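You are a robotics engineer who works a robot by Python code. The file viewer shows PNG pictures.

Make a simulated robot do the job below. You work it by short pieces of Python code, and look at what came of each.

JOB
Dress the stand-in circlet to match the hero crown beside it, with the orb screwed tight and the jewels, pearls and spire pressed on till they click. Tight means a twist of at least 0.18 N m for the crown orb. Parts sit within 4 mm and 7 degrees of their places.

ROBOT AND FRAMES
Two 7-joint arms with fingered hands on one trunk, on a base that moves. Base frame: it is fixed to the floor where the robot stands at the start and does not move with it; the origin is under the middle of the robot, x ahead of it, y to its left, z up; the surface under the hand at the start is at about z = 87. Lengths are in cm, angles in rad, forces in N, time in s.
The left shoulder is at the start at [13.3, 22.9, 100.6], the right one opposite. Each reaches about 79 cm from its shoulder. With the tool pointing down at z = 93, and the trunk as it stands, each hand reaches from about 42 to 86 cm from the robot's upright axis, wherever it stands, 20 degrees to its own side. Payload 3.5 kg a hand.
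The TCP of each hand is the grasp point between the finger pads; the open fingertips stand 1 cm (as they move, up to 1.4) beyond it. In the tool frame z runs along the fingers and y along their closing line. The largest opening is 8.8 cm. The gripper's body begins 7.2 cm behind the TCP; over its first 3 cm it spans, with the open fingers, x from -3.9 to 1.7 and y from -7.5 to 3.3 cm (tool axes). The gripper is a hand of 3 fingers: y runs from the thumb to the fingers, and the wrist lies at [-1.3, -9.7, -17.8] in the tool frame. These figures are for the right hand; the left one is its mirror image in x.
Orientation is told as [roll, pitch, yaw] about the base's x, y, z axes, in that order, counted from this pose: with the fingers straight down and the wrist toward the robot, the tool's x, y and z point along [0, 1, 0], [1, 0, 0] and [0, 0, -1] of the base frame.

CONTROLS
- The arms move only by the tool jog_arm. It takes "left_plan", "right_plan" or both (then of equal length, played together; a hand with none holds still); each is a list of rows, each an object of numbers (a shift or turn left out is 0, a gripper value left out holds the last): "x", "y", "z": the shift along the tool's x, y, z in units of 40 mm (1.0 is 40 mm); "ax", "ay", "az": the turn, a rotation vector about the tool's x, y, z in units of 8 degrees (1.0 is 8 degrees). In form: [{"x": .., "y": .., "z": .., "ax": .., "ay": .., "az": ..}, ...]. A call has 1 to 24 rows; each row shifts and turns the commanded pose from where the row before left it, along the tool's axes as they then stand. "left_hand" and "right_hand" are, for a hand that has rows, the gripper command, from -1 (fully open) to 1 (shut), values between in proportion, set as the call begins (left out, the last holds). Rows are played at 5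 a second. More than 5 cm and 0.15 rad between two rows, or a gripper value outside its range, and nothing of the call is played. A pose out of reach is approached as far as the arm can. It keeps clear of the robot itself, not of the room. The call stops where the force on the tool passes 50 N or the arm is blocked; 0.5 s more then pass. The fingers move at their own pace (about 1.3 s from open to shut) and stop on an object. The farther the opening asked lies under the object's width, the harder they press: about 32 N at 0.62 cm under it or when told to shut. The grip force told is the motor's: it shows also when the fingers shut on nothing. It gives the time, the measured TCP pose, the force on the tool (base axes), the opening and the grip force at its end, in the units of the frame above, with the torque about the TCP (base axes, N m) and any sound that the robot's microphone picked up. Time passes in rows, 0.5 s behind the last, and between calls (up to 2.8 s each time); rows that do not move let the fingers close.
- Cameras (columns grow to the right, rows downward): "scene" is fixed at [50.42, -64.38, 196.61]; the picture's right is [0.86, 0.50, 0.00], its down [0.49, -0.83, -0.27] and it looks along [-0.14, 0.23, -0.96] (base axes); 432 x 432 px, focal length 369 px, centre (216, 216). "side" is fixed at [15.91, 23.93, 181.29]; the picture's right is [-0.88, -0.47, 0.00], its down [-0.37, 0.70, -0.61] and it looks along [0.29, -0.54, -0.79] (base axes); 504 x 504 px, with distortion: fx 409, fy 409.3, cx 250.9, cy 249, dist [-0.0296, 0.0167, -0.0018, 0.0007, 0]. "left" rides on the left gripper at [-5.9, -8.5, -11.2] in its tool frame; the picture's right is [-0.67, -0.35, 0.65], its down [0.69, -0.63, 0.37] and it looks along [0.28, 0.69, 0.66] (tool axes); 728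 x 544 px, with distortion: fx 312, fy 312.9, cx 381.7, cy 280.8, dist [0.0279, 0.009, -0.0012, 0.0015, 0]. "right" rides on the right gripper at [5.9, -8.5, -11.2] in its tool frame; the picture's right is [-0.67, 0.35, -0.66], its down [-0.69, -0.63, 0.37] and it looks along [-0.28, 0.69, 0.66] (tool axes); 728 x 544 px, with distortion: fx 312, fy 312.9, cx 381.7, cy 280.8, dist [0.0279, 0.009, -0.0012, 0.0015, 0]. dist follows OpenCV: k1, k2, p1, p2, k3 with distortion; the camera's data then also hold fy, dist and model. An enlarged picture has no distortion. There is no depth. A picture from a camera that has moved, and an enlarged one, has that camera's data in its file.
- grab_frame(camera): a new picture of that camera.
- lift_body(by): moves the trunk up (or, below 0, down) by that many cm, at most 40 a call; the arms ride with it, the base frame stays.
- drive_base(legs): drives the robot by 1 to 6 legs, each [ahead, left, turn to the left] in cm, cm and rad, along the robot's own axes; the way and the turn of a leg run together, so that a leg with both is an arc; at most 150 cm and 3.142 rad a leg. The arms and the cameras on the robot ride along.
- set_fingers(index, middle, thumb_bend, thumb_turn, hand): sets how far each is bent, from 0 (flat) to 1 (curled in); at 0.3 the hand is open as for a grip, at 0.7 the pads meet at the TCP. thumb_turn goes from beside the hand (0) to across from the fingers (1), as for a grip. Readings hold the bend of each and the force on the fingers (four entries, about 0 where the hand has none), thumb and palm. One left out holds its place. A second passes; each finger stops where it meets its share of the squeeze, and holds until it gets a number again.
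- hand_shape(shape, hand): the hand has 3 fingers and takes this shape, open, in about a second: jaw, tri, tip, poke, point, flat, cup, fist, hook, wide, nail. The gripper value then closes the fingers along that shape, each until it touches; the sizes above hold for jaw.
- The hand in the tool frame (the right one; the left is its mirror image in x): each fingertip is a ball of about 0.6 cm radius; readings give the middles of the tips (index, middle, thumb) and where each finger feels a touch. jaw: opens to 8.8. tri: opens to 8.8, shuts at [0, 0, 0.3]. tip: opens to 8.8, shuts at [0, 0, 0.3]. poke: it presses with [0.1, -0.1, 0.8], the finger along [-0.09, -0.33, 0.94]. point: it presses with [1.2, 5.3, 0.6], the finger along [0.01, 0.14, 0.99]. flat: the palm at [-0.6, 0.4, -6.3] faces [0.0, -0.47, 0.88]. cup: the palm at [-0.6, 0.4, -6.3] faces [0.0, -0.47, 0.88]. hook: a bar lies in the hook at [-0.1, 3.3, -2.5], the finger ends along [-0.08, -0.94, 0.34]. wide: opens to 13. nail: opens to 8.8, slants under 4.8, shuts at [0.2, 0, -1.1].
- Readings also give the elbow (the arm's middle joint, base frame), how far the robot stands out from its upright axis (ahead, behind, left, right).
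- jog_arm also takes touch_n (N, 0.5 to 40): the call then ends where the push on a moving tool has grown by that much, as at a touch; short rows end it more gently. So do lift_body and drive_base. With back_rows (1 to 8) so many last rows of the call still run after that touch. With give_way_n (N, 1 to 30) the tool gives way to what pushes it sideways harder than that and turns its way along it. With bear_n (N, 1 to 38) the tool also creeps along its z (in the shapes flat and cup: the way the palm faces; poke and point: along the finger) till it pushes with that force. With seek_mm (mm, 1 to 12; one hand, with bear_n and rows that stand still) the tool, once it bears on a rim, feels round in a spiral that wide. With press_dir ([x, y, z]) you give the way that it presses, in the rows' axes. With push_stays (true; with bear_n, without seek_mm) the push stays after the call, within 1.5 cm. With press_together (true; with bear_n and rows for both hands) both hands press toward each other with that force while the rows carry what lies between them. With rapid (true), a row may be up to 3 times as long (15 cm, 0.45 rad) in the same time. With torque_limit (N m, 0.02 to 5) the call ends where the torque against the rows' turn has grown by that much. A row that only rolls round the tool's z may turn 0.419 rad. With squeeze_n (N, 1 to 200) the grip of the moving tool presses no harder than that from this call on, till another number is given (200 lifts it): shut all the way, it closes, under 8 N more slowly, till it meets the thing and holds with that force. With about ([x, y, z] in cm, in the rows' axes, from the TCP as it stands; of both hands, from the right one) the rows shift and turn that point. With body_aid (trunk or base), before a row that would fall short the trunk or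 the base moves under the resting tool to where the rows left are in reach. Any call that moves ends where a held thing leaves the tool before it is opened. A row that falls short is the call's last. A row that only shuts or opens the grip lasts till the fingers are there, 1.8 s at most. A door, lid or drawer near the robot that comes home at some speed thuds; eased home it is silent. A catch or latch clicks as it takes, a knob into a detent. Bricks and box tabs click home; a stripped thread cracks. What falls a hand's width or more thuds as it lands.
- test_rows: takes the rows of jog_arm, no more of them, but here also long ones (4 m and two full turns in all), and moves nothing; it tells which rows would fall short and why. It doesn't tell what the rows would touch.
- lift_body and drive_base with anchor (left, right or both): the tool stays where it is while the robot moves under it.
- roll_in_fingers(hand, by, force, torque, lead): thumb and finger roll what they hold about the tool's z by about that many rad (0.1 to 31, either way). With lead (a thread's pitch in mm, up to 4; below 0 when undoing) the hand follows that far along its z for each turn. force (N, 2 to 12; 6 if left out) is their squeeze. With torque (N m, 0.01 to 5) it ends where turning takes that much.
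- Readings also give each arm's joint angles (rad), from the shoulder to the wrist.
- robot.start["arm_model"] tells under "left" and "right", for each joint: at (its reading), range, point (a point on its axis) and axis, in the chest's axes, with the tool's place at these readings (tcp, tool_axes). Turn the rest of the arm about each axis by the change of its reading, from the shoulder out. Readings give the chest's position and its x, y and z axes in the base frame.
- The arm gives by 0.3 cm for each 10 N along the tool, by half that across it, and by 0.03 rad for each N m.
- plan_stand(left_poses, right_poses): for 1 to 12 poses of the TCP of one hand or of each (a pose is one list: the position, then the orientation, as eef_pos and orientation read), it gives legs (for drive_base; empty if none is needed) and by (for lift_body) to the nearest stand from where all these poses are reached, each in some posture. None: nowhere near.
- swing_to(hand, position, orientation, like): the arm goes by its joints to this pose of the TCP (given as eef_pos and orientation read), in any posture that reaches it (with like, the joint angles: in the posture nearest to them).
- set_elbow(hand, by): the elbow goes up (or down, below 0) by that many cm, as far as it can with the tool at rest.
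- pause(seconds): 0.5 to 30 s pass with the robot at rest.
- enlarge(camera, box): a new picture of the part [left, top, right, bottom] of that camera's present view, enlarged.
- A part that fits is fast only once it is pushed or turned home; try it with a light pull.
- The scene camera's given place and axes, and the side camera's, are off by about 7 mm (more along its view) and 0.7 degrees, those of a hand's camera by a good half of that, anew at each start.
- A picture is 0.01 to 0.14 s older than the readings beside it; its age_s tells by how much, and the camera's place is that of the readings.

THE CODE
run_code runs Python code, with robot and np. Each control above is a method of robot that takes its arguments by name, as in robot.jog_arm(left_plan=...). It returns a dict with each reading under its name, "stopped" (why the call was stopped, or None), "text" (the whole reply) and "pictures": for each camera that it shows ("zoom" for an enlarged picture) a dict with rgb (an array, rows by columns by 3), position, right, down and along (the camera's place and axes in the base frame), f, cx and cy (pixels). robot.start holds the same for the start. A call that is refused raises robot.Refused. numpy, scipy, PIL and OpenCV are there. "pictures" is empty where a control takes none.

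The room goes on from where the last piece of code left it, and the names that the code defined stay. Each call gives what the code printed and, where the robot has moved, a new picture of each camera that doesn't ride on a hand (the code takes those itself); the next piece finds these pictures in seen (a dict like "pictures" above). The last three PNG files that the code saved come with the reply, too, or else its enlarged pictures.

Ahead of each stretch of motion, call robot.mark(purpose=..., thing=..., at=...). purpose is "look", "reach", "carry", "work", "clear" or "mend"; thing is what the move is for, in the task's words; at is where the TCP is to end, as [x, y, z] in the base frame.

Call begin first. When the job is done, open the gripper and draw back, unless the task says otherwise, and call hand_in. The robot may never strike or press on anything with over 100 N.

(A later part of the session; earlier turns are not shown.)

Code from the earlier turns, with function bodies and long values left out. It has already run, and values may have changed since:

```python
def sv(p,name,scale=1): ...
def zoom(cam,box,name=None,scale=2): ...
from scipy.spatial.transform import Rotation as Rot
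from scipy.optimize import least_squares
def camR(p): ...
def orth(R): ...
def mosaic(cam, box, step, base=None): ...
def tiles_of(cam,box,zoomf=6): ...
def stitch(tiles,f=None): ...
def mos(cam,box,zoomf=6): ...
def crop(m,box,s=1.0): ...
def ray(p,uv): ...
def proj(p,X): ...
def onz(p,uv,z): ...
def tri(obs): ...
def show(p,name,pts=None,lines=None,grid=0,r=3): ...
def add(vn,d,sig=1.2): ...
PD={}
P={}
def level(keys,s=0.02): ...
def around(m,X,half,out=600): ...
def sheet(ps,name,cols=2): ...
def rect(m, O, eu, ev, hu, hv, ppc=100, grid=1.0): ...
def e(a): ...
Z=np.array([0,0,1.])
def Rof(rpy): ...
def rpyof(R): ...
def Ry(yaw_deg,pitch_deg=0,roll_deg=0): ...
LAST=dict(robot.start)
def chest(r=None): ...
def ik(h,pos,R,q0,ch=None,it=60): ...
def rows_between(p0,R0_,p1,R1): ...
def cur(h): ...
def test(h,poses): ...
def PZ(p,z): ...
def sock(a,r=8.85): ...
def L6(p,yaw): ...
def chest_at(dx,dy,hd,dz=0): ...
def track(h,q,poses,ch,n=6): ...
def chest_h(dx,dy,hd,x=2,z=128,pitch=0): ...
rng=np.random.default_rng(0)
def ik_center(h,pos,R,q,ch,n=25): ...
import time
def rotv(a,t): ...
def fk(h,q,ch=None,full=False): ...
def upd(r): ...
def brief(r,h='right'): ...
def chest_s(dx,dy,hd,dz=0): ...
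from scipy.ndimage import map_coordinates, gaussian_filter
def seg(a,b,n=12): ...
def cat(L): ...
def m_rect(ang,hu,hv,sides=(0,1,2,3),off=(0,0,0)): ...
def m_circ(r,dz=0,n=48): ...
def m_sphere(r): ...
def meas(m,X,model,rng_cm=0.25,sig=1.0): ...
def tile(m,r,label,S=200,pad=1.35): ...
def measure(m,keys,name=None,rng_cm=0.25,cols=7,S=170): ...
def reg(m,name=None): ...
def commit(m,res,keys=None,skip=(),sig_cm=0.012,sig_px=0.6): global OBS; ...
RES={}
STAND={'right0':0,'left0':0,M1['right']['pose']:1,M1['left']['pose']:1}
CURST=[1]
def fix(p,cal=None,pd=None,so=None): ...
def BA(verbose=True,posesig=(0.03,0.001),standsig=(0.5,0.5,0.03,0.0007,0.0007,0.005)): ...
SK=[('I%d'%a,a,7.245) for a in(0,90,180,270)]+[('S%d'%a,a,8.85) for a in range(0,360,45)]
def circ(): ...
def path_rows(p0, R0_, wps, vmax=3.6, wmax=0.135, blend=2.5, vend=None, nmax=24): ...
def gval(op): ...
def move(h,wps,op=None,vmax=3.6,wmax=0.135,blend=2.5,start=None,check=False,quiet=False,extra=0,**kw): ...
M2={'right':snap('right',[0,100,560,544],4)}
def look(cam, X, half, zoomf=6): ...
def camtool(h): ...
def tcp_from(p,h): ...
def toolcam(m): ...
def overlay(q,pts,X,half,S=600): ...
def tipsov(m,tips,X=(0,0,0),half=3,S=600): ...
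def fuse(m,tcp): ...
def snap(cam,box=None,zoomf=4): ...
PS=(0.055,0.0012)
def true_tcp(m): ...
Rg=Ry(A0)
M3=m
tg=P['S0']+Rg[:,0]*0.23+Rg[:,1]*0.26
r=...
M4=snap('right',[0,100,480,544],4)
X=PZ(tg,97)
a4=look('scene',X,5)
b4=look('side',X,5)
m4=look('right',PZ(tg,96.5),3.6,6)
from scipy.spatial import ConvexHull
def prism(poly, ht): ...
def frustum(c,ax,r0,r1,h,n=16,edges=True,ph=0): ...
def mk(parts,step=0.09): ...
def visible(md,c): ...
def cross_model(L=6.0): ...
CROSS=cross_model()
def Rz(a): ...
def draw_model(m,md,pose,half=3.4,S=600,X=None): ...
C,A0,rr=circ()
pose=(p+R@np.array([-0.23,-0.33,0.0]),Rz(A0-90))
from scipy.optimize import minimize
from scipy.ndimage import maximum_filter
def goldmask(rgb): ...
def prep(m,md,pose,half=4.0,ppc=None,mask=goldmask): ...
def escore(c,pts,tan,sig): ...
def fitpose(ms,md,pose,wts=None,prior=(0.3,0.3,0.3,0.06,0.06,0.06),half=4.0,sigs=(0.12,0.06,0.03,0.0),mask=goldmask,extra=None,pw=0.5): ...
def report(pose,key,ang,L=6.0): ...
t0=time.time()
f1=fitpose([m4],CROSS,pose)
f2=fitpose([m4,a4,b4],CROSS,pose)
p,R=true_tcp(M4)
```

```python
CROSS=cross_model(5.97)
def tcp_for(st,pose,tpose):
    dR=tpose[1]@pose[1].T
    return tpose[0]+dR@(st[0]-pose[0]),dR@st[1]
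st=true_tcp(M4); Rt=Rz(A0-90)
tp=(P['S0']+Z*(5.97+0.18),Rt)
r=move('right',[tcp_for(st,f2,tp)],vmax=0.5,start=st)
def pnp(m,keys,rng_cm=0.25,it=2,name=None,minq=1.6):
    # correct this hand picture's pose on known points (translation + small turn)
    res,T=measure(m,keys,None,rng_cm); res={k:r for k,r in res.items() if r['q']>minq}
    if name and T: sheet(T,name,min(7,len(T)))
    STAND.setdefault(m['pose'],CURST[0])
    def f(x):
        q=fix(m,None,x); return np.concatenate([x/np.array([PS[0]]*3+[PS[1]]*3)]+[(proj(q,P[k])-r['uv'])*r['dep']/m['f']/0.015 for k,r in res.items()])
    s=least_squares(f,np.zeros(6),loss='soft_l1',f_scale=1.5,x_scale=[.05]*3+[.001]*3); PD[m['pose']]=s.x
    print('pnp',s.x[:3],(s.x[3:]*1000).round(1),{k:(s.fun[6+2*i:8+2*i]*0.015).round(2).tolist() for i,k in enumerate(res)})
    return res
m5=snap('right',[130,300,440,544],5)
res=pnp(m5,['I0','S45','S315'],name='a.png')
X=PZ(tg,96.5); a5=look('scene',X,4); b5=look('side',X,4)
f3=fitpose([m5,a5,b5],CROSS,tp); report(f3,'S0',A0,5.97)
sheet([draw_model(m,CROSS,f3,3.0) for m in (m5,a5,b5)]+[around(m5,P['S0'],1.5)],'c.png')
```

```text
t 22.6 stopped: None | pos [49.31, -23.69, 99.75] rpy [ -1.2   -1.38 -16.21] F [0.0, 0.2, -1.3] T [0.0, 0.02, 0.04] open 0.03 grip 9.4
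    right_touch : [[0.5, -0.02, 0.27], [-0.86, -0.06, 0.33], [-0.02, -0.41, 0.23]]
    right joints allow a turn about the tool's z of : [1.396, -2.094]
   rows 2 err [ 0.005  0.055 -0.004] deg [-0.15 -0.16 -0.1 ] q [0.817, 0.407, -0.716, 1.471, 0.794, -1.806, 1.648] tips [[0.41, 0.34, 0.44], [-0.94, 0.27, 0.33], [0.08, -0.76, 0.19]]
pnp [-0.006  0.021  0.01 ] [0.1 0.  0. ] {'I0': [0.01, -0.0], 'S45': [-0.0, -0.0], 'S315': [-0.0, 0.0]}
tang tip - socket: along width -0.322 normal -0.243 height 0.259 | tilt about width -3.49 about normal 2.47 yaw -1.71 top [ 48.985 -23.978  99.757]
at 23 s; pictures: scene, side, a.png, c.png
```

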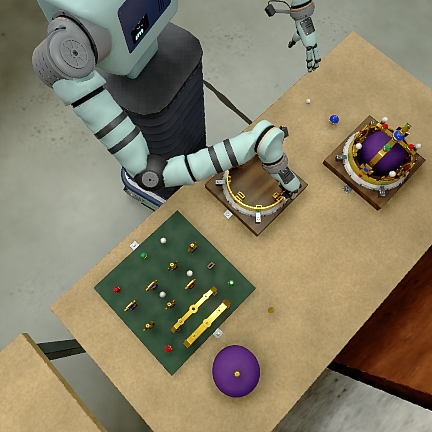

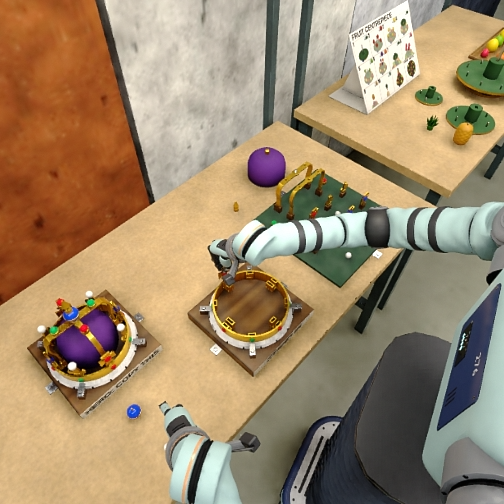

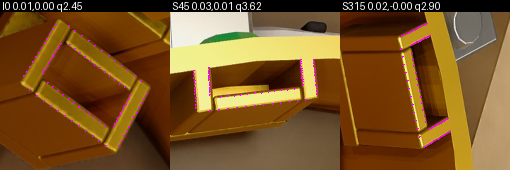

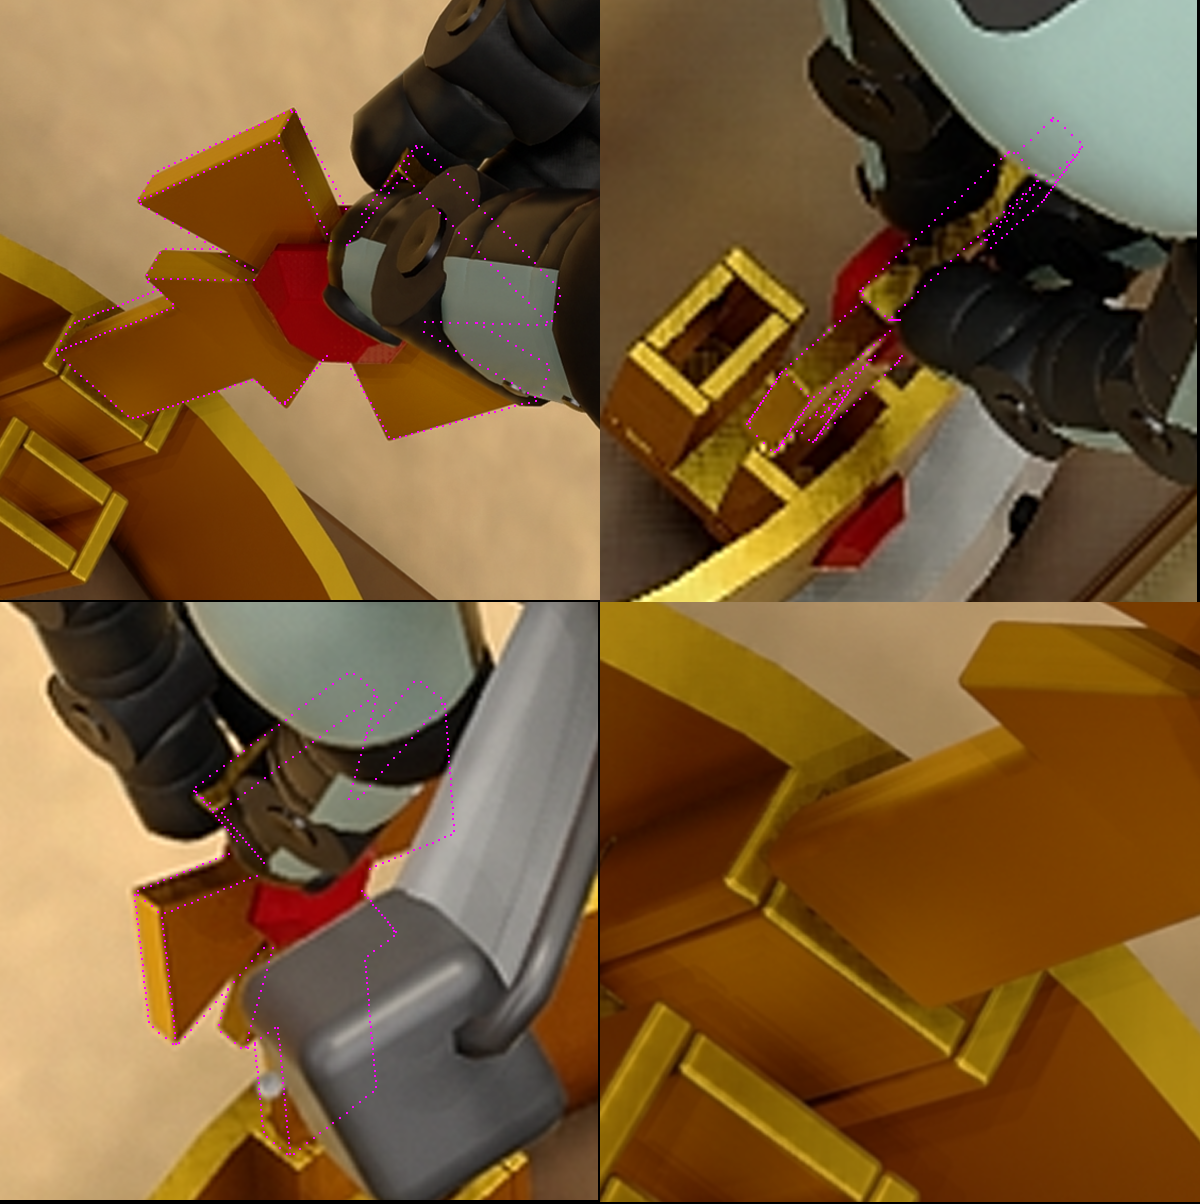

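```python
def intool(m,pose):
    p,R=true_tcp(m); Rr=R.T@pose[1]; base=Ry(0).T@Rz(-90)
    return R.T@(pose[0]-p),np.degrees(Rot.from_matrix(Rr@base.T).as_rotvec())
print(intool(M4,f2),intool(m5,f3))
f0=fitpose([M3],CROSS,(P['XR1'],Rz(A0-90))); print(intool(M3,f0),f0[0]-P['XR1'])
ims=[overlay(toolcam(m),np.zeros((1,3)),np.array([0,0,0.5]),2.2,600)[0] for m in (M3,M4,m5)]
sheet(ims,'a.png'); print(LAST['right_bend'],LAST['right_finger forces'])
```

```text
(array([-0.373, -0.358,  0.059]), array([ 1.17 ,  1.118, -1.43 ])) (array([-0.319, -0.272,  0.028]), array([5.017, 3.674, 0.084]))
(array([-0.566,  0.132,  0.651]), array([-0.904,  0.572, -0.072])) [ 0.21  -0.386 -0.557]
[0.7, 0.71, 0.67, 1.0] [7.1, 3.4, 0.0, 0.0, 10.6, 0.0]
at 23 s; pictures: a.png
```

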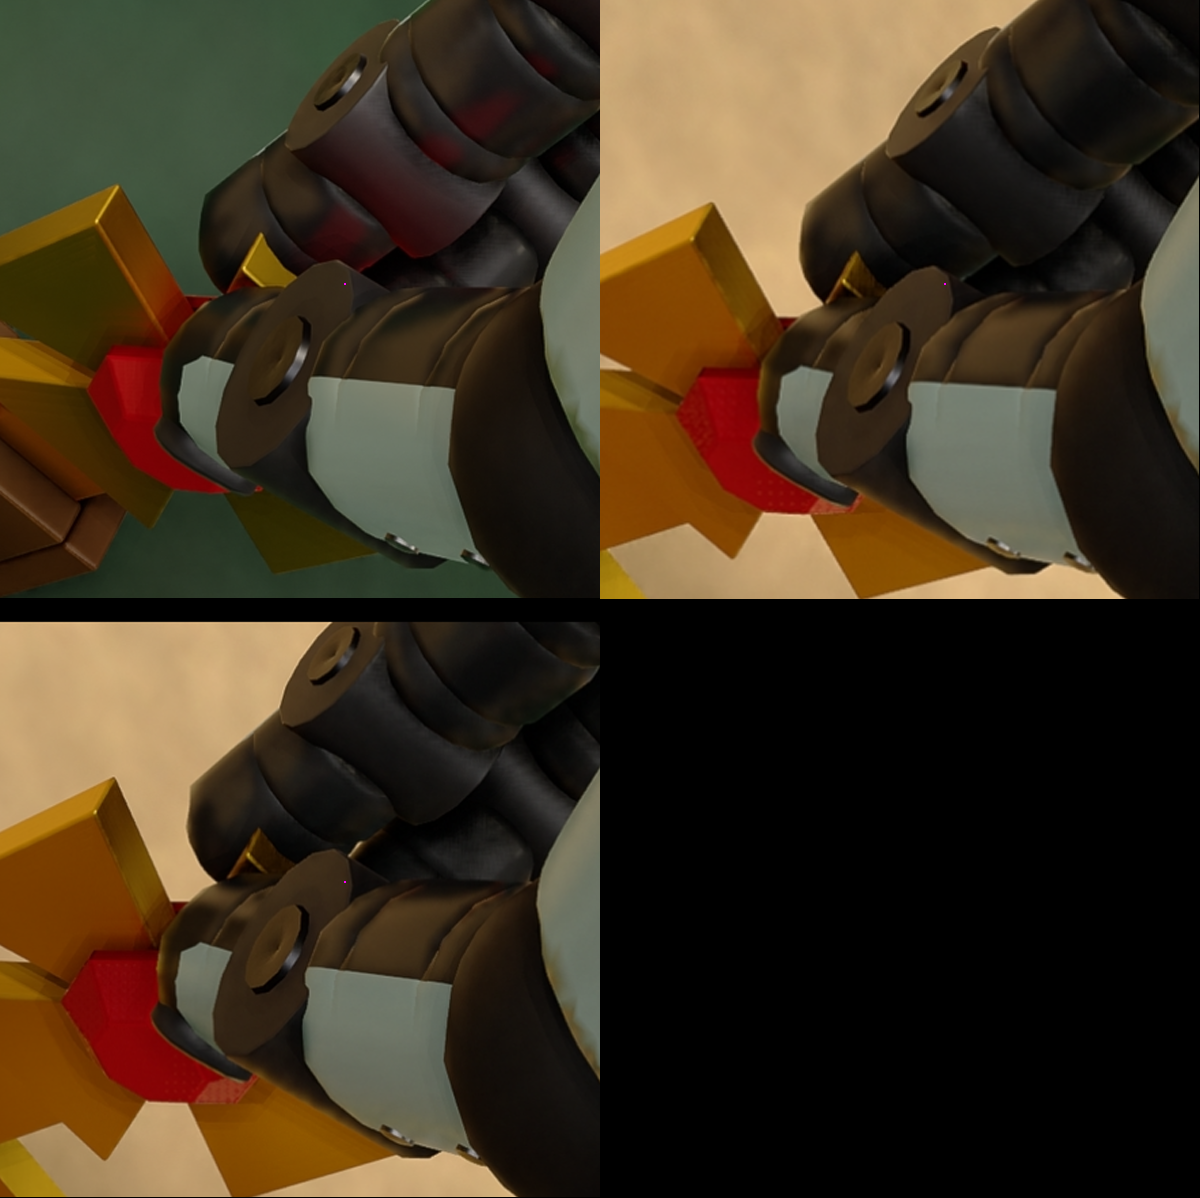

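```python
st=true_tcp(m5)
tp=(P['S0']+Z*(5.97+0.2),Rt)
r=move('right',[tcp_for(st,f3,tp)],vmax=0.6,start=st); print(r['right_finger forces'],r['right_bend'])
m6=snap('right',[130,290,440,544],5)
res=pnp(m6,['I0','S45','S315'])
X=PZ(tg,96.5); a6=look('scene',X,4); b6=look('side',X,4)
f4=fitpose([m6,a6,b6],CROSS,tp); report(f4,'S0',A0,5.97); print(intool(m6,f4))
sheet([draw_model(m,CROSS,f4,3.0) for m in (m6,a6,b6)]+[around(m6,P['S0'],1.5)],'c.png')
```

```text
t 23.3 stopped: None | pos [49.08, -23.88, 99.69] rpy [ -3.67  -4.76 -14.38] F [0.2, 0.0, -1.3] T [0.0, 0.01, -0.01] open 0.03 grip 10.1
    right_touch : [[0.51, 0.0, 0.28], [-0.85, -0.1, 0.26], [-0.01, -0.39, 0.21]]
    right joints allow a turn about the tool's z of : [1.396, -2.269]
   rows 1 err [-0.12  -0.117 -0.056] deg [0.08 0.24 0.07] q [0.82, 0.429, -0.773, 1.51, 0.749, -1.805, 1.662] tips [[0.41, 0.34, 0.44], [-0.94, 0.27, 0.33], [0.08, -0.76, 0.19]]
[7.1, 3.4, 0.0, 0.1, 10.5, 0.1] [0.7, 0.71, 0.67, 1.0]
pnp [-0.066  0.074 -0.005] [0.3 0.5 0.1] {'I0': [0.0, 0.0], 'S45': [-0.01, -0.0], 'S315': [0.0, 0.0]}
tang tip - socket: along width 0.084 normal -0.133 height 0.156 | tilt about width -0.42 about normal -0.10 yaw -0.26 top [ 48.753 -24.053  99.671]
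(array([-0.314, -0.246,  0.061]), array([5.321, 3.506, 0.45 ]))
at 23 s; pictures: scene, side, c.png
```

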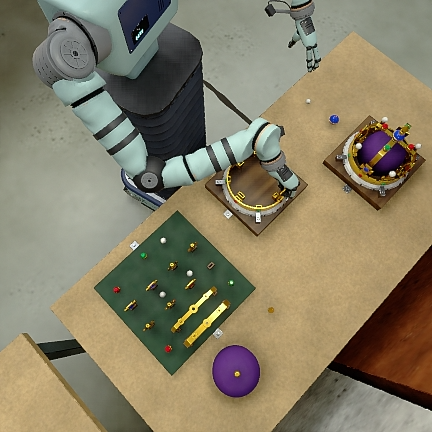

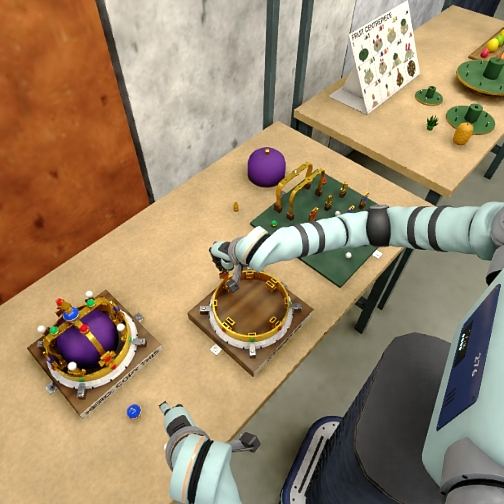

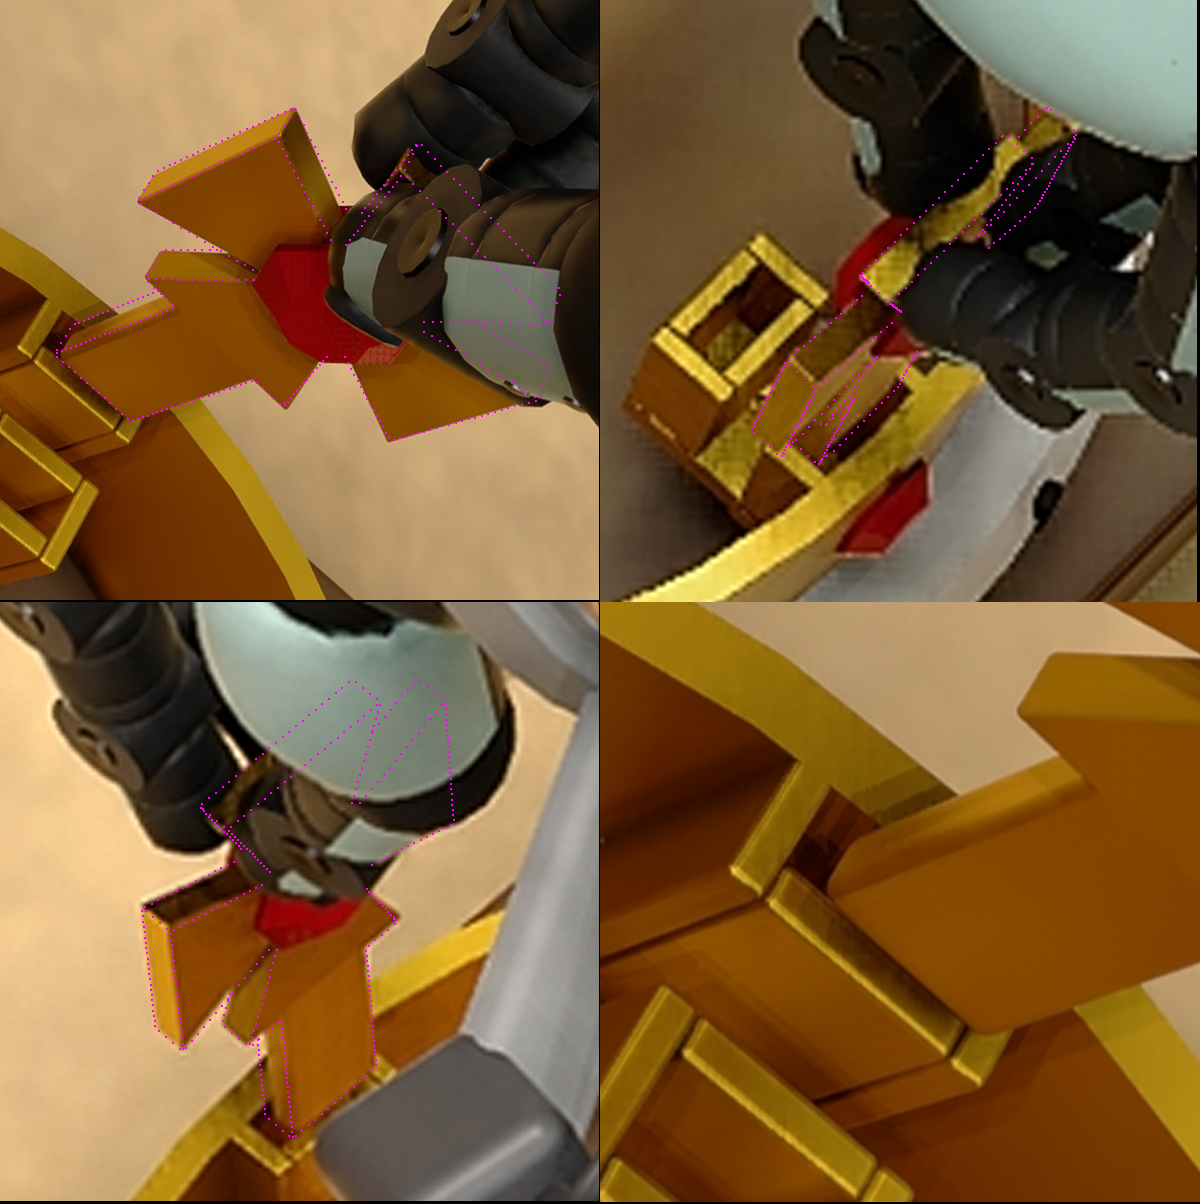

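```python
st=true_tcp(m6)
w1=tcp_for(st,f4,(P['S0']+Z*(5.97+0.12),Rt)); w2=tcp_for(st,f4,(P['S0']+Z*(4.15),Rt))
rows=[rows_between(*st,*w1)]+[rows_between(*w1,w1[0]+(w2[0]-w1[0])/7,w1[1])]*7
r=upd(robot.jog_arm(right_plan=rows,touch_n=3)); brief(r); print(r['right_finger forces'],r['right_fingertips'])
m7=snap('right',[130,290,440,544],5)
res=pnp(m7,['I0','S45','S315'])
X=PZ(tg,96.0); a7=look('scene',X,4); b7=look('side',X,4)
p,R=true_tcp(m7); dR=R@st[1].T; guess=(p+dR@(f4[0]-st[0]),dR@f4[1])
f5=fitpose([m7,a7,b7],CROSS,guess); report(f5,'S0',A0,5.97); print(intool(m7,f5))
sheet([draw_model(m,CROSS,f5,3.0) for m in (m7,a7,b7)]+[around(m7,P['S0'],1.5)],'c.png')
```

```text
t 25.4 stopped: None | pos [49.22, -23.58, 97.7] rpy [ -3.72  -5.33 -14.44] F [0.0, -0.8, 1.1] T [-0.01, 0.05, 0.0] open 0.01 grip 9.8
    right_touch : [[0.56, -0.01, 0.27], [-0.84, 0.02, 0.32], [0.03, -0.43, 0.19]]
    right joints allow a turn about the tool's z of : [1.396, -2.094]
[6.4, 3.5, 0.0, 0.1, 10.3, 0.0] [[0.61, 0.37, 0.3], [-0.94, 0.27, 0.33], [0.08, -0.76, 0.19]]
pnp [-0.11   0.069  0.018] [-0.   0.5  0.2] {'I0': [0.01, -0.0], 'S45': [-0.01, 0.0], 'S315': [0.0, 0.0]}
tang tip - socket: along width -0.058 normal -0.004 height -1.732 | tilt about width 0.18 about normal -0.70 yaw 0.44 top [ 48.869 -23.872  97.783]
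(array([-0.296, -0.25 ,  0.022]), array([ 5.341,  3.083, -0.3  ]))
at 25 s; pictures: scene, side, c.png
```

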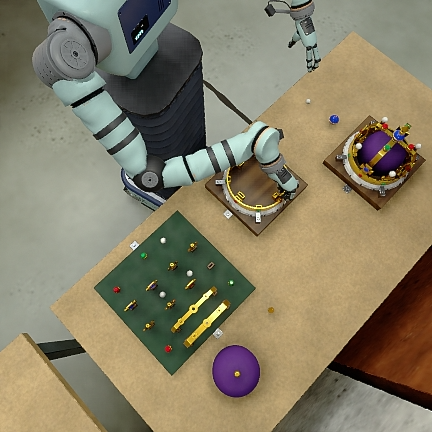

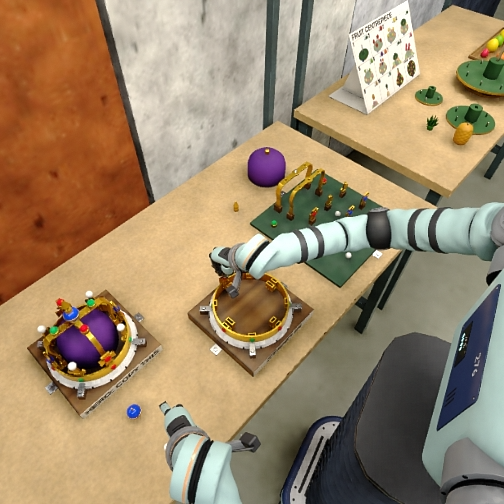

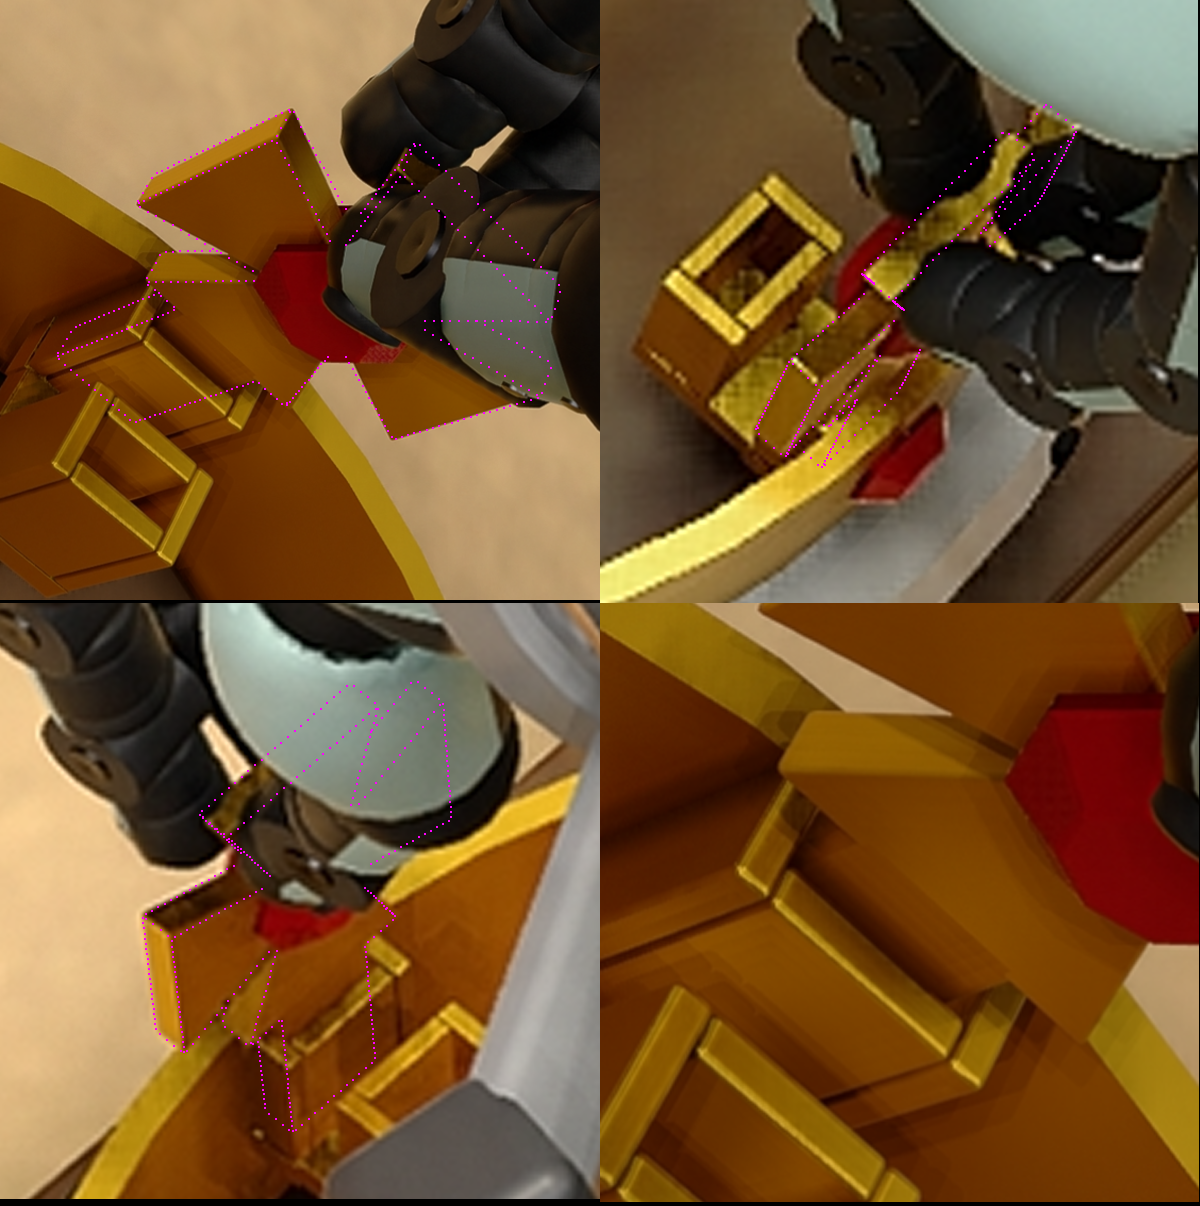

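```python
CROSS=mk([s for s in cross_model(5.97)['parts'] if abs(s['V'][:,2].min()+5.97)>1e-6]+[prism([(-.585,-3.8),(.585,-3.8),(.585,-5.97),(-.585,-5.97)],0.185)])
GONE={'XR1'}; FILLED={'S0'}
def release(h,op,thing,nxt,**kw):
    p,R=cur(h); robot.mark(purpose='clear',thing=thing,at=[float(v) for v in p+Z*nxt])
    r=upd(robot.jog_arm(**{h+'_plan':[{'x':0.0}],h+'_hand':gval(op)},**kw)); return r
def feats_in(m,keys,margin=1.3):
    q=fix(m); out=[]
    for k in keys:
        d=(P[k]-q['position'])@q['along']
        if d<5: continue
        uv=proj(q,P[k]); h=margin*q['f']/d; H,W=m['rgb'].shape[:2]
        if h<uv[0]<W-h and h<uv[1]<H-h: out.append(k)
    return out
def matkeys(): return [k for k in ('XR1','XR2','XB1','XB2','D1','D2','D3','D4','pA','pB','pC') if k not in GONE]
def sockkeys(): return [k for k,_,_ in SK if k not in FILLED]
Rg=Ry(A0)
r=release('right',2.6,'red cross',3); print(r['right_opening'],r['right_fingertips'])
g=P['XR2']+Rg[:,0]*0.15+Rg[:,1]*0.15
p,R=cur('right')
robot.mark(purpose='reach',thing='red cross',at=[float(g[0]),float(g[1]),92.85])
r=move('right',[(p+Z*3.5,R),(PZ(g,101.5)+np.array([0,4,0]),Rg),(PZ(g,98),Rg),(PZ(g,95.8),Rg)],check=True)
m=snap('right',[100,250,560,544],4); mh=m
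res,T=measure(m,feats_in(m,matkeys()),'a.png',0.3)
X=P['S0']+Z*2; sheet([around(look('scene',X,4),X,4),around(look('side',X,4),X,4)],'b.png')
sv(m,'c.png',0.5)
```

```text
2.61 [[0.56, 1.85, 0.37], [-0.97, 1.87, 0.37], [0.04, -1.97, 0.21]]
t 30.6 stopped: None | pos [39.24, -58.37, 95.74] rpy [  0.11   0.   -14.38] F [-0.3, 0.1, -0.3] T [-0.02, 0.02, -0.03] open 2.64 grip 0.0
    right joints allow a turn about the tool's z of : [2.269, -1.745]
   rows 14 err [ 0.106  0.113 -0.06 ] deg [ 0.11 -0.03  0.32] q [0.222, 1.148, -0.363, 1.616, 1.063, -1.052, 0.932] tips [[0.56, 1.85, 0.37], [-1.08, 1.93, 0.36], [0.04, -1.97, 0.21]]
at 31 s; pictures: scene, side, a.png, b.png, c.png
```

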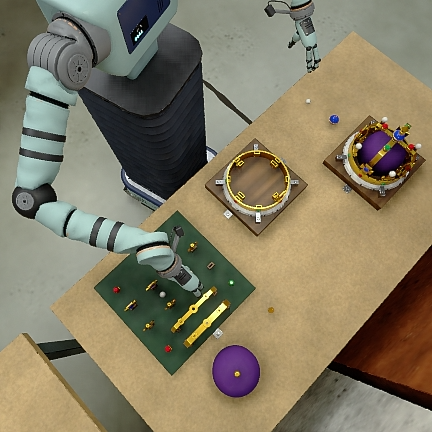

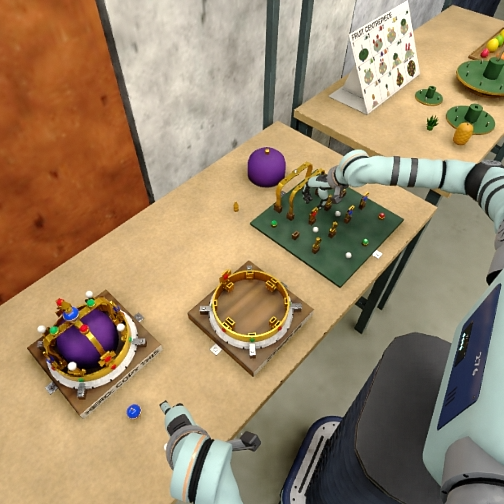

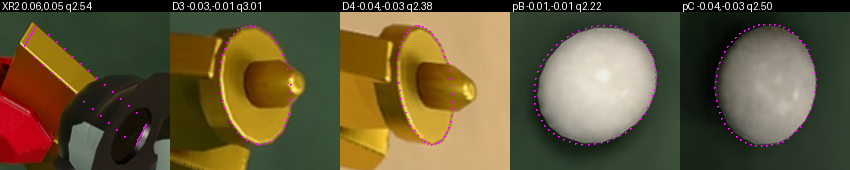

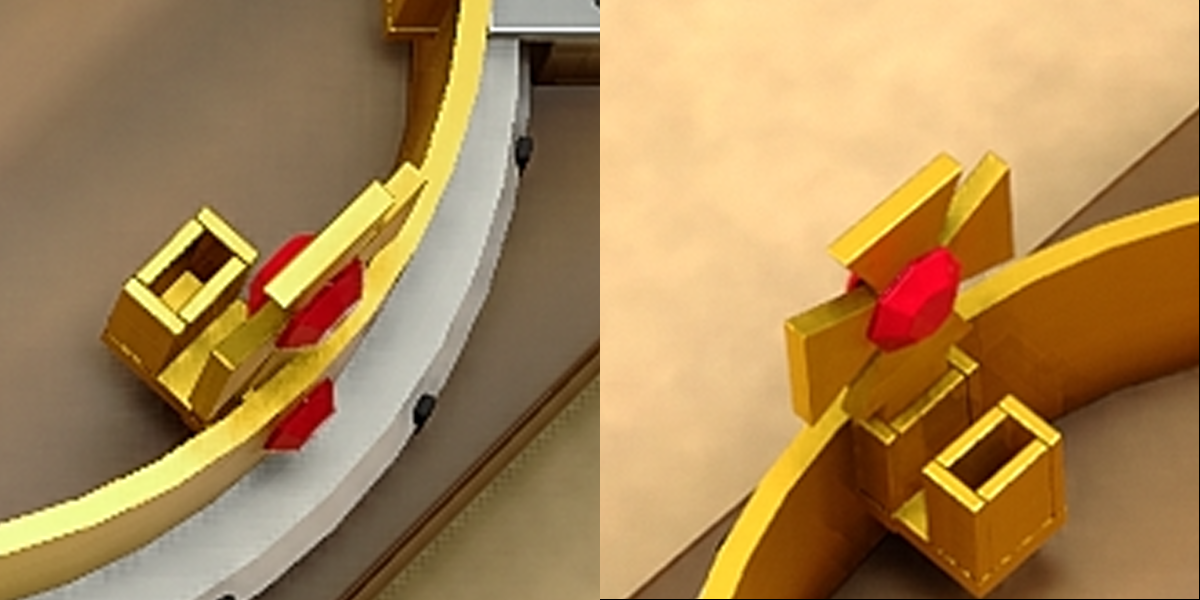

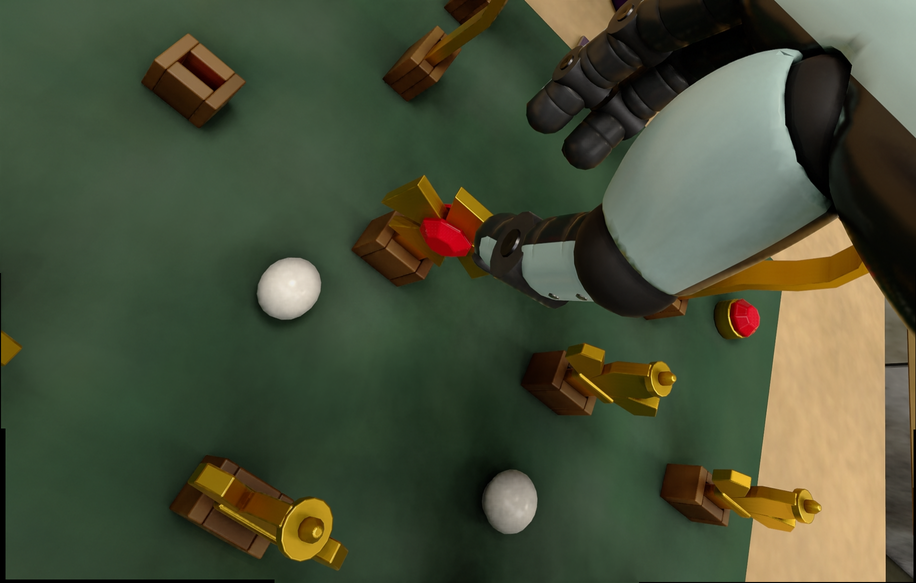

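```python
pnp(mh,['D3','D4','pB','pC'],0.3)
st=true_tcp(mh); print(st[0])
X=st[0]+Z*3+st[1][:,1]*2; a=look('scene',X,7); b=look('side',X,7)
ca=around(a,X,7); cb=around(b,X,7)
sheet([ca,cb],'a.png')
ch_=crop(M2['right'],[1300,300,2183,1400],0.8); sv(ch_,'b.png')
```

```text
pnp [-0.01  -0.003  0.035] [-0.3  0.1 -0.3] {'D3': [-0.0, -0.01], 'D4': [-0.0, 0.01], 'pB': [-0.0, -0.0], 'pC': [0.01, 0.0]}
[ 39.325 -58.443  95.763]
at 31 s; pictures: a.png, b.png
```

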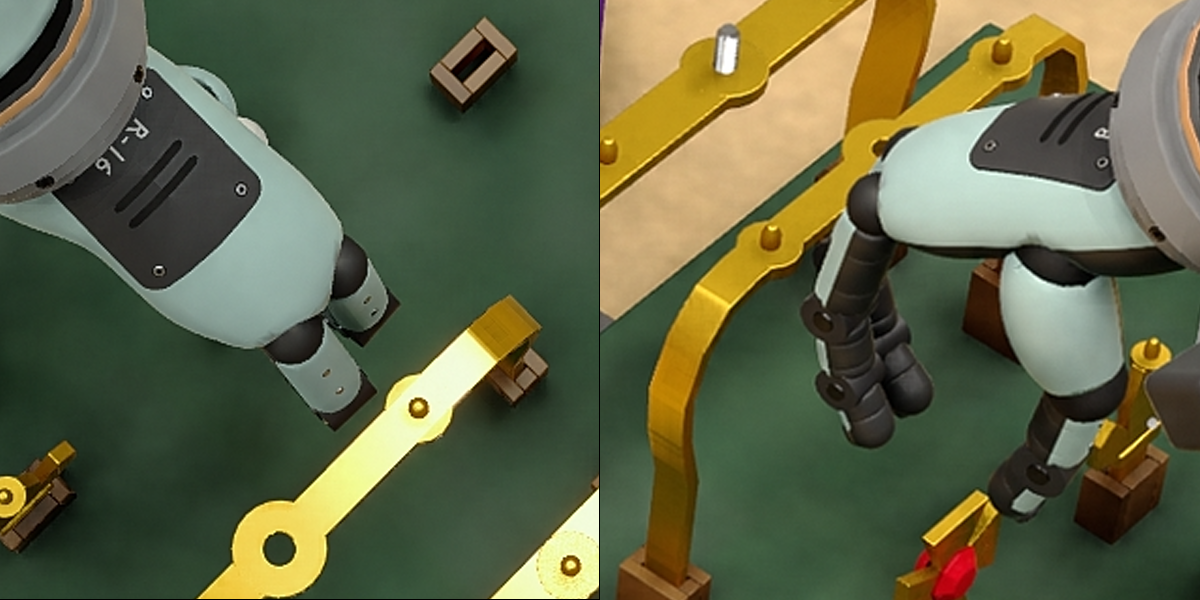

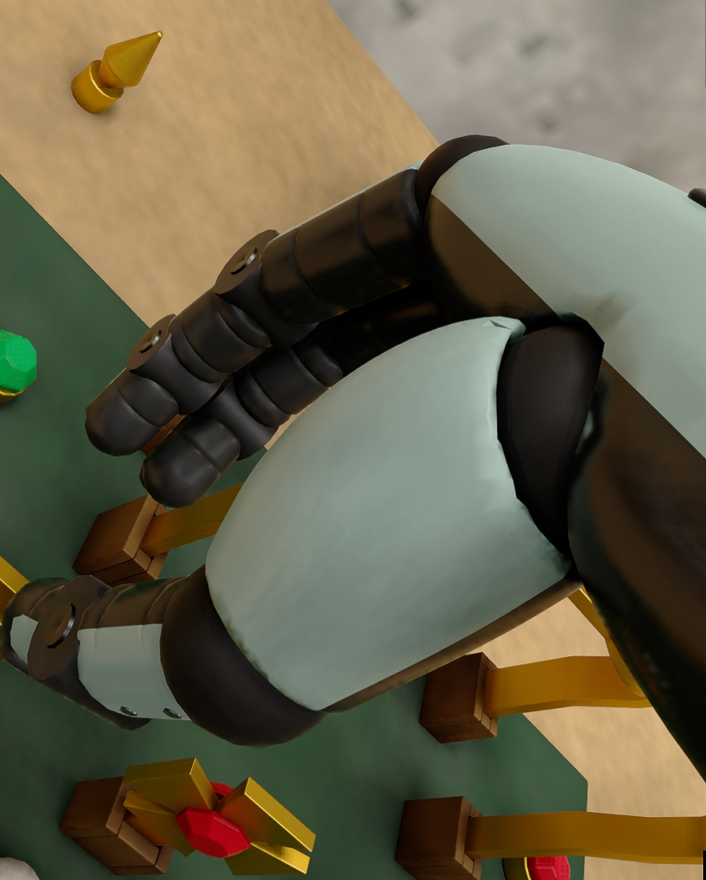

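```python
def grip(h,sq=10,n=1):
    r=upd(robot.jog_arm(**{h+'_plan':[{'x':0.0}]*n,h+'_hand':1},squeeze_n=sq))
    print('grip: F',r.get(h+'_mean force'),r[h+'_ft_force'],'open',r[h+'_opening'],'grip',r[h+'_gripper_force'],'ff',r[h+'_finger forces'],'touch',r.get(h+'_touch'),'tips',r[h+'_fingertips'],r['stopped']); return r
g=P['XR2']+Rg[:,0]*0.13+Rg[:,1]*0.2; g[2]=P['XR2'][2]-0.12
r=move('right',[(PZ(g,94.6),Rg),(g,Rg)],op=2.0,vmax=1.3,start=st,touch_n=6)
assert not r['stopped']
r=grip('right',10); GONE.add('XR2')
assert r['right_gripper_force']>5 and len(r['right_touch'])>=2
def carry_plate(key,ang,thing,inhand=(-0.13,-0.3,-0.12),L=5.97,h=0.7,via=None,yaw=None,lift=3.0,ztr=None):
    p,R=cur('right'); Rn=Ry(ang if yaw is None else yaw)
    tg=P[key]+Z*(L+h)-Rn@np.array(inhand); ztr=ztr or tg[2]+1.8
    robot.mark(purpose='carry',thing=thing,at=[float(v) for v in tg-Z*(h+1.75)])
    d=(tg-p)*[1,1,0]; d/=np.linalg.norm(d); Rm=Rot.from_rotvec(0.45*Rot.from_matrix(Rn@R.T).as_rotvec()).as_matrix()@R
    wps=[(p+Z*1.2,R),(p+Z*lift,R)]+(via or [(PZ(p+d*1.0,ztr-1.5),R),(PZ(p+(tg-p)*0.45,ztr),Rm)])+[(PZ(tg,ztr),Rn),(tg,Rn)]
    r=move('right',wps,vmax=2.8,wmax=0.13,check=True); print(r.get('right_touch'),r['right_finger forces'])
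    return tg
def observe(md,key,ang,guess_tool=None,guess=None,L=5.97,box=(100,270,450,544),name='c.png',prior=(0.3,0.3,0.3,0.08,0.08,0.06),keys=None,half=3.0):
    m=snap('right',list(box),5)
    ks=keys or [k for k in feats_in(m,sockkeys(),1.0) if k!=key]
    res=pnp(m,ks,name='a.png'); st=true_tcp(m)
    if guess is None: guess=(st[0]+st[1]@guess_tool[0],st[1]@guess_tool[1])
    X=guess[0]+guess[1]@md['pts'].mean(0); a=look('scene',X,4); b=look('side',X,4)
    f=fitpose([m,a,b],md,guess,prior=prior); report(f,key,ang,L); it=intool(m,f); print('in tool',it)
    sheet([draw_model(v,md,f,half,500) for v in (m,a,b)]+[around(m,P[key],1.5,500)],name)
    return dict(m=m,a=a,b=b,st=st,f=f,res=res,tool=(st[1].T@(f[0]-st[0]),st[1].T@f[1]))
RT0=Ry(0).T@Rz(-90)
tg=carry_plate('S180',A0,'red cross')
O=observe(CROSS,'S180',A0,(np.array([-0.13,-0.3,-0.12]),RT0))
```

```text
t 32.2 stopped: None | pos [39.04, -58.66, 92.86] rpy [  0.11   0.29 -14.9 ] F [0.1, -0.1, 0.5] T [0.01, 0.02, 0.03] open 1.98 grip 0.1
    right joints allow a turn about the tool's z of : [2.269, -1.745]
   rows 4 err [-0.137 -0.145  0.035] deg [ 0.18  0.25 -0.2 ] q [0.209, 1.098, -0.384, 1.557, 1.002, -0.993, 0.906] tips [[0.52, 1.64, 0.32], [-0.89, 1.47, 0.27], [-0.01, -1.64, 0.28]]
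grip: F [0.13, 0.04, 0.35] [0.3, 0.3, 0.5] open 0.0 grip 9.3 ff [8.2, 1.0, 0.1, 0.0, 9.3, 0.0] touch [[0.47, 0.04, 0.33], [-1.05, 0.1, 0.3], [0.06, -0.45, 0.37]] tips [[0.46, 0.29, 0.37], [-1.06, 0.48, 0.26], [-0.02, -0.76, 0.27]] None
t 38.7 stopped: None | pos [32.0, -19.48, 99.95] rpy [ -0.29   0.   -14.55] F [0.6, 0.1, 0.6] T [-0.03, 0.02, -0.04] open 0.0 grip 10.3
    right_touch : [[0.53, -0.1, 0.44], [-0.92, 0.12, 0.17], [0.13, -0.41, 0.29]]
    right joints allow a turn about the tool's z of : [0.524, -5.76]
   rows 20 err [-0.164  0.012 -0.145] deg [-0.28  0.07  0.15] q [0.585, 0.435, -0.876, 2.11, 1.038, -2.438, 2.232] tips [[0.6, 0.31, 0.38], [-0.86, 0.62, 0.29], [-0.02, -0.76, 0.27]]
[[0.53, -0.1, 0.44], [-0.92, 0.12, 0.17], [0.13, -0.41, 0.29]] [8.4, 3.5, 0.0, 0.0, 12.1, 0.0]
pnp [ 0.018 -0.033 -0.009] [-0.2 -0.1  0.3] {'I180': [0.0, 0.01], 'S225': [-0.0, -0.01]}
tang tip - socket: along width 0.004 normal 0.085 height 0.758 | tilt about width 1.00 about normal -0.95 yaw 9.53 top [ 31.836 -19.452 100.271]
in tool (array([ 0.06 , -0.219, -0.128]), array([-0.83 , -0.528, -9.289]))
at 39 s; pictures: scene, side, a.png, c.png
```

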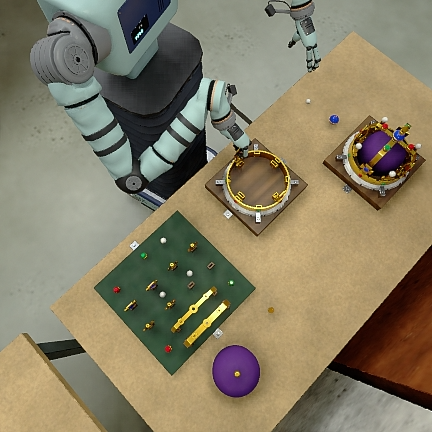

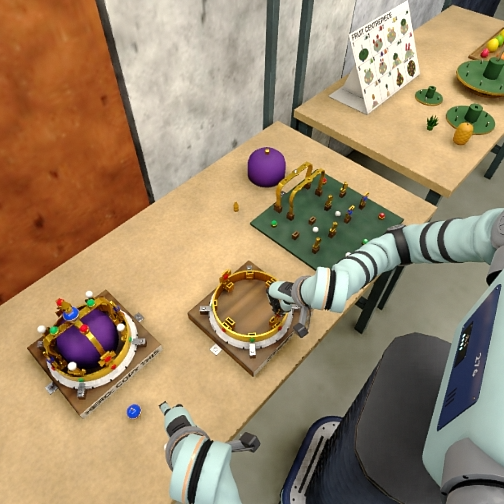

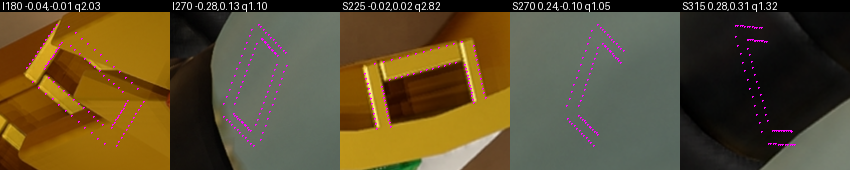

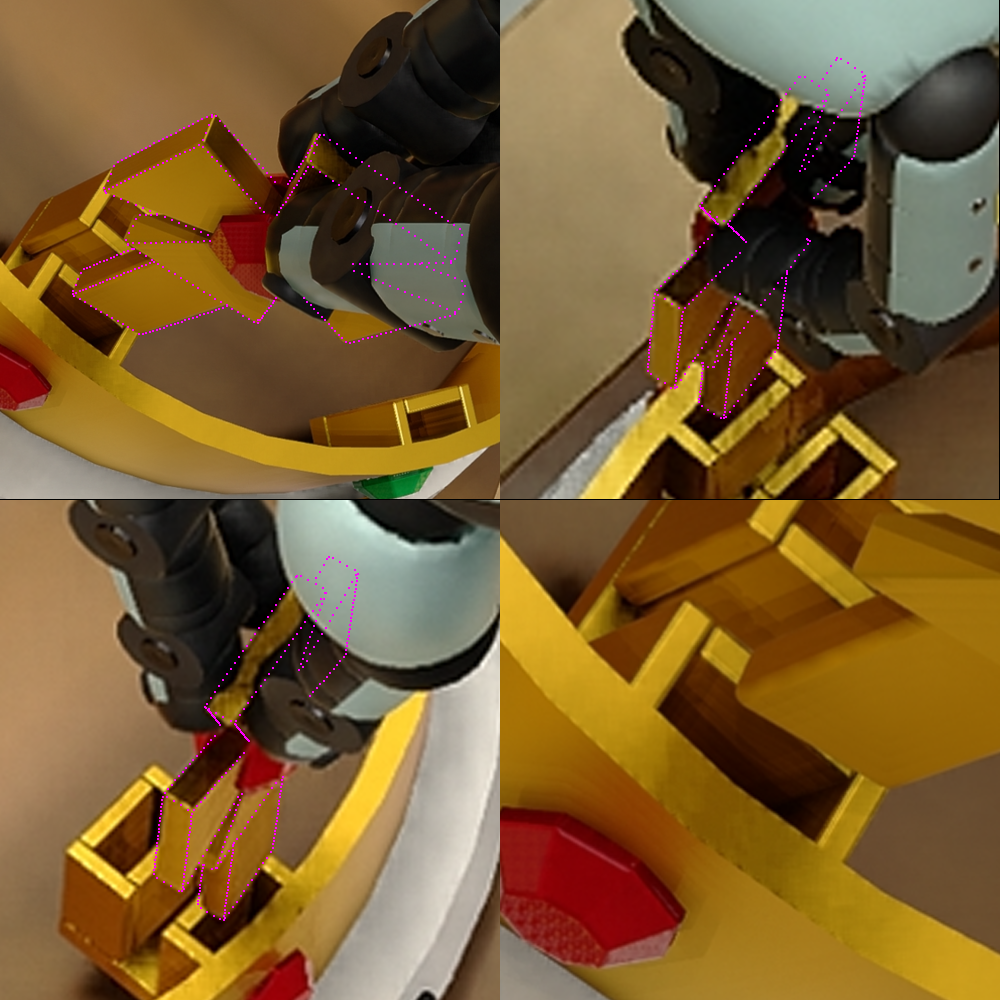

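```python
def align(O,key,ang,h=0.2,L=5.97,vmax=0.7,wmax=0.07):
    tp=(P[key]+Z*(L+h),Rz(ang-90))
    r=move('right',[tcp_for(O['st'],O['f'],tp)],vmax=vmax,wmax=wmax,start=O['st']); print(r['right_finger forces']); return r
def insert(O,key,ang,L=5.97,depth=1.85,h=0.12,tn=3,n=7):
    Rt=Rz(ang-90); st=O['st']
    w1=tcp_for(st,O['f'],(P[key]+Z*(L+h),Rt)); w2=tcp_for(st,O['f'],(P[key]+Z*(L-depth),Rt))
    rows=[rows_between(*st,*w1)]+[rows_between(*w1,w1[0]+(w2[0]-w1[0])/n,w1[1])]*n
    z0=cur('right')[0][2]
    r=upd(robot.jog_arm(right_plan=rows,touch_n=tn)); brief(r); print(r['right_finger forces'],'went down',z0-cur('right')[0][2],'of',st[0][2]-w2[0][2]); return r
align(O,'S180',A0)
O=observe(CROSS,'S180',A0,O['tool'],keys=['I180','S225'])
```

```text
t 39.8 stopped: None | pos [31.97, -19.47, 99.49] rpy [  0.23   1.09 -23.89] F [0.1, 0.4, -0.6] T [-0.01, -0.02, 0.03] open 0.0 grip 9.9
    right_touch : [[0.5, 0.02, 0.38], [-0.89, 0.2, 0.18], [0.12, -0.45, 0.36]]
    right joints allow a turn about the tool's z of : [0.175, -5.934]
   rows 4 err [-0.045  0.213 -0.093] deg [-0.12  0.29  0.1 ] q [0.522, 0.323, -0.808, 2.053, 1.051, -2.609, 2.381] tips [[0.6, 0.31, 0.38], [-0.86, 0.62, 0.29], [-0.02, -0.76, 0.27]]
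[8.6, 3.5, 0.0, 0.0, 11.9, 0.1]
pnp [ 0.11  -0.055  0.1  ] [-1.  -0.8  0.4] {'S225': [0.01, -0.0]}
tang tip - socket: along width -0.079 normal -0.012 height 0.086 | tilt about width -0.19 about normal -0.06 yaw -0.61 top [ 31.871 -19.46   99.601]
in tool (array([ 0.024, -0.291,  0.018]), array([-0.647, -0.32 , -8.545]))
at 40 s; pictures: scene, side, a.png, c.png
```

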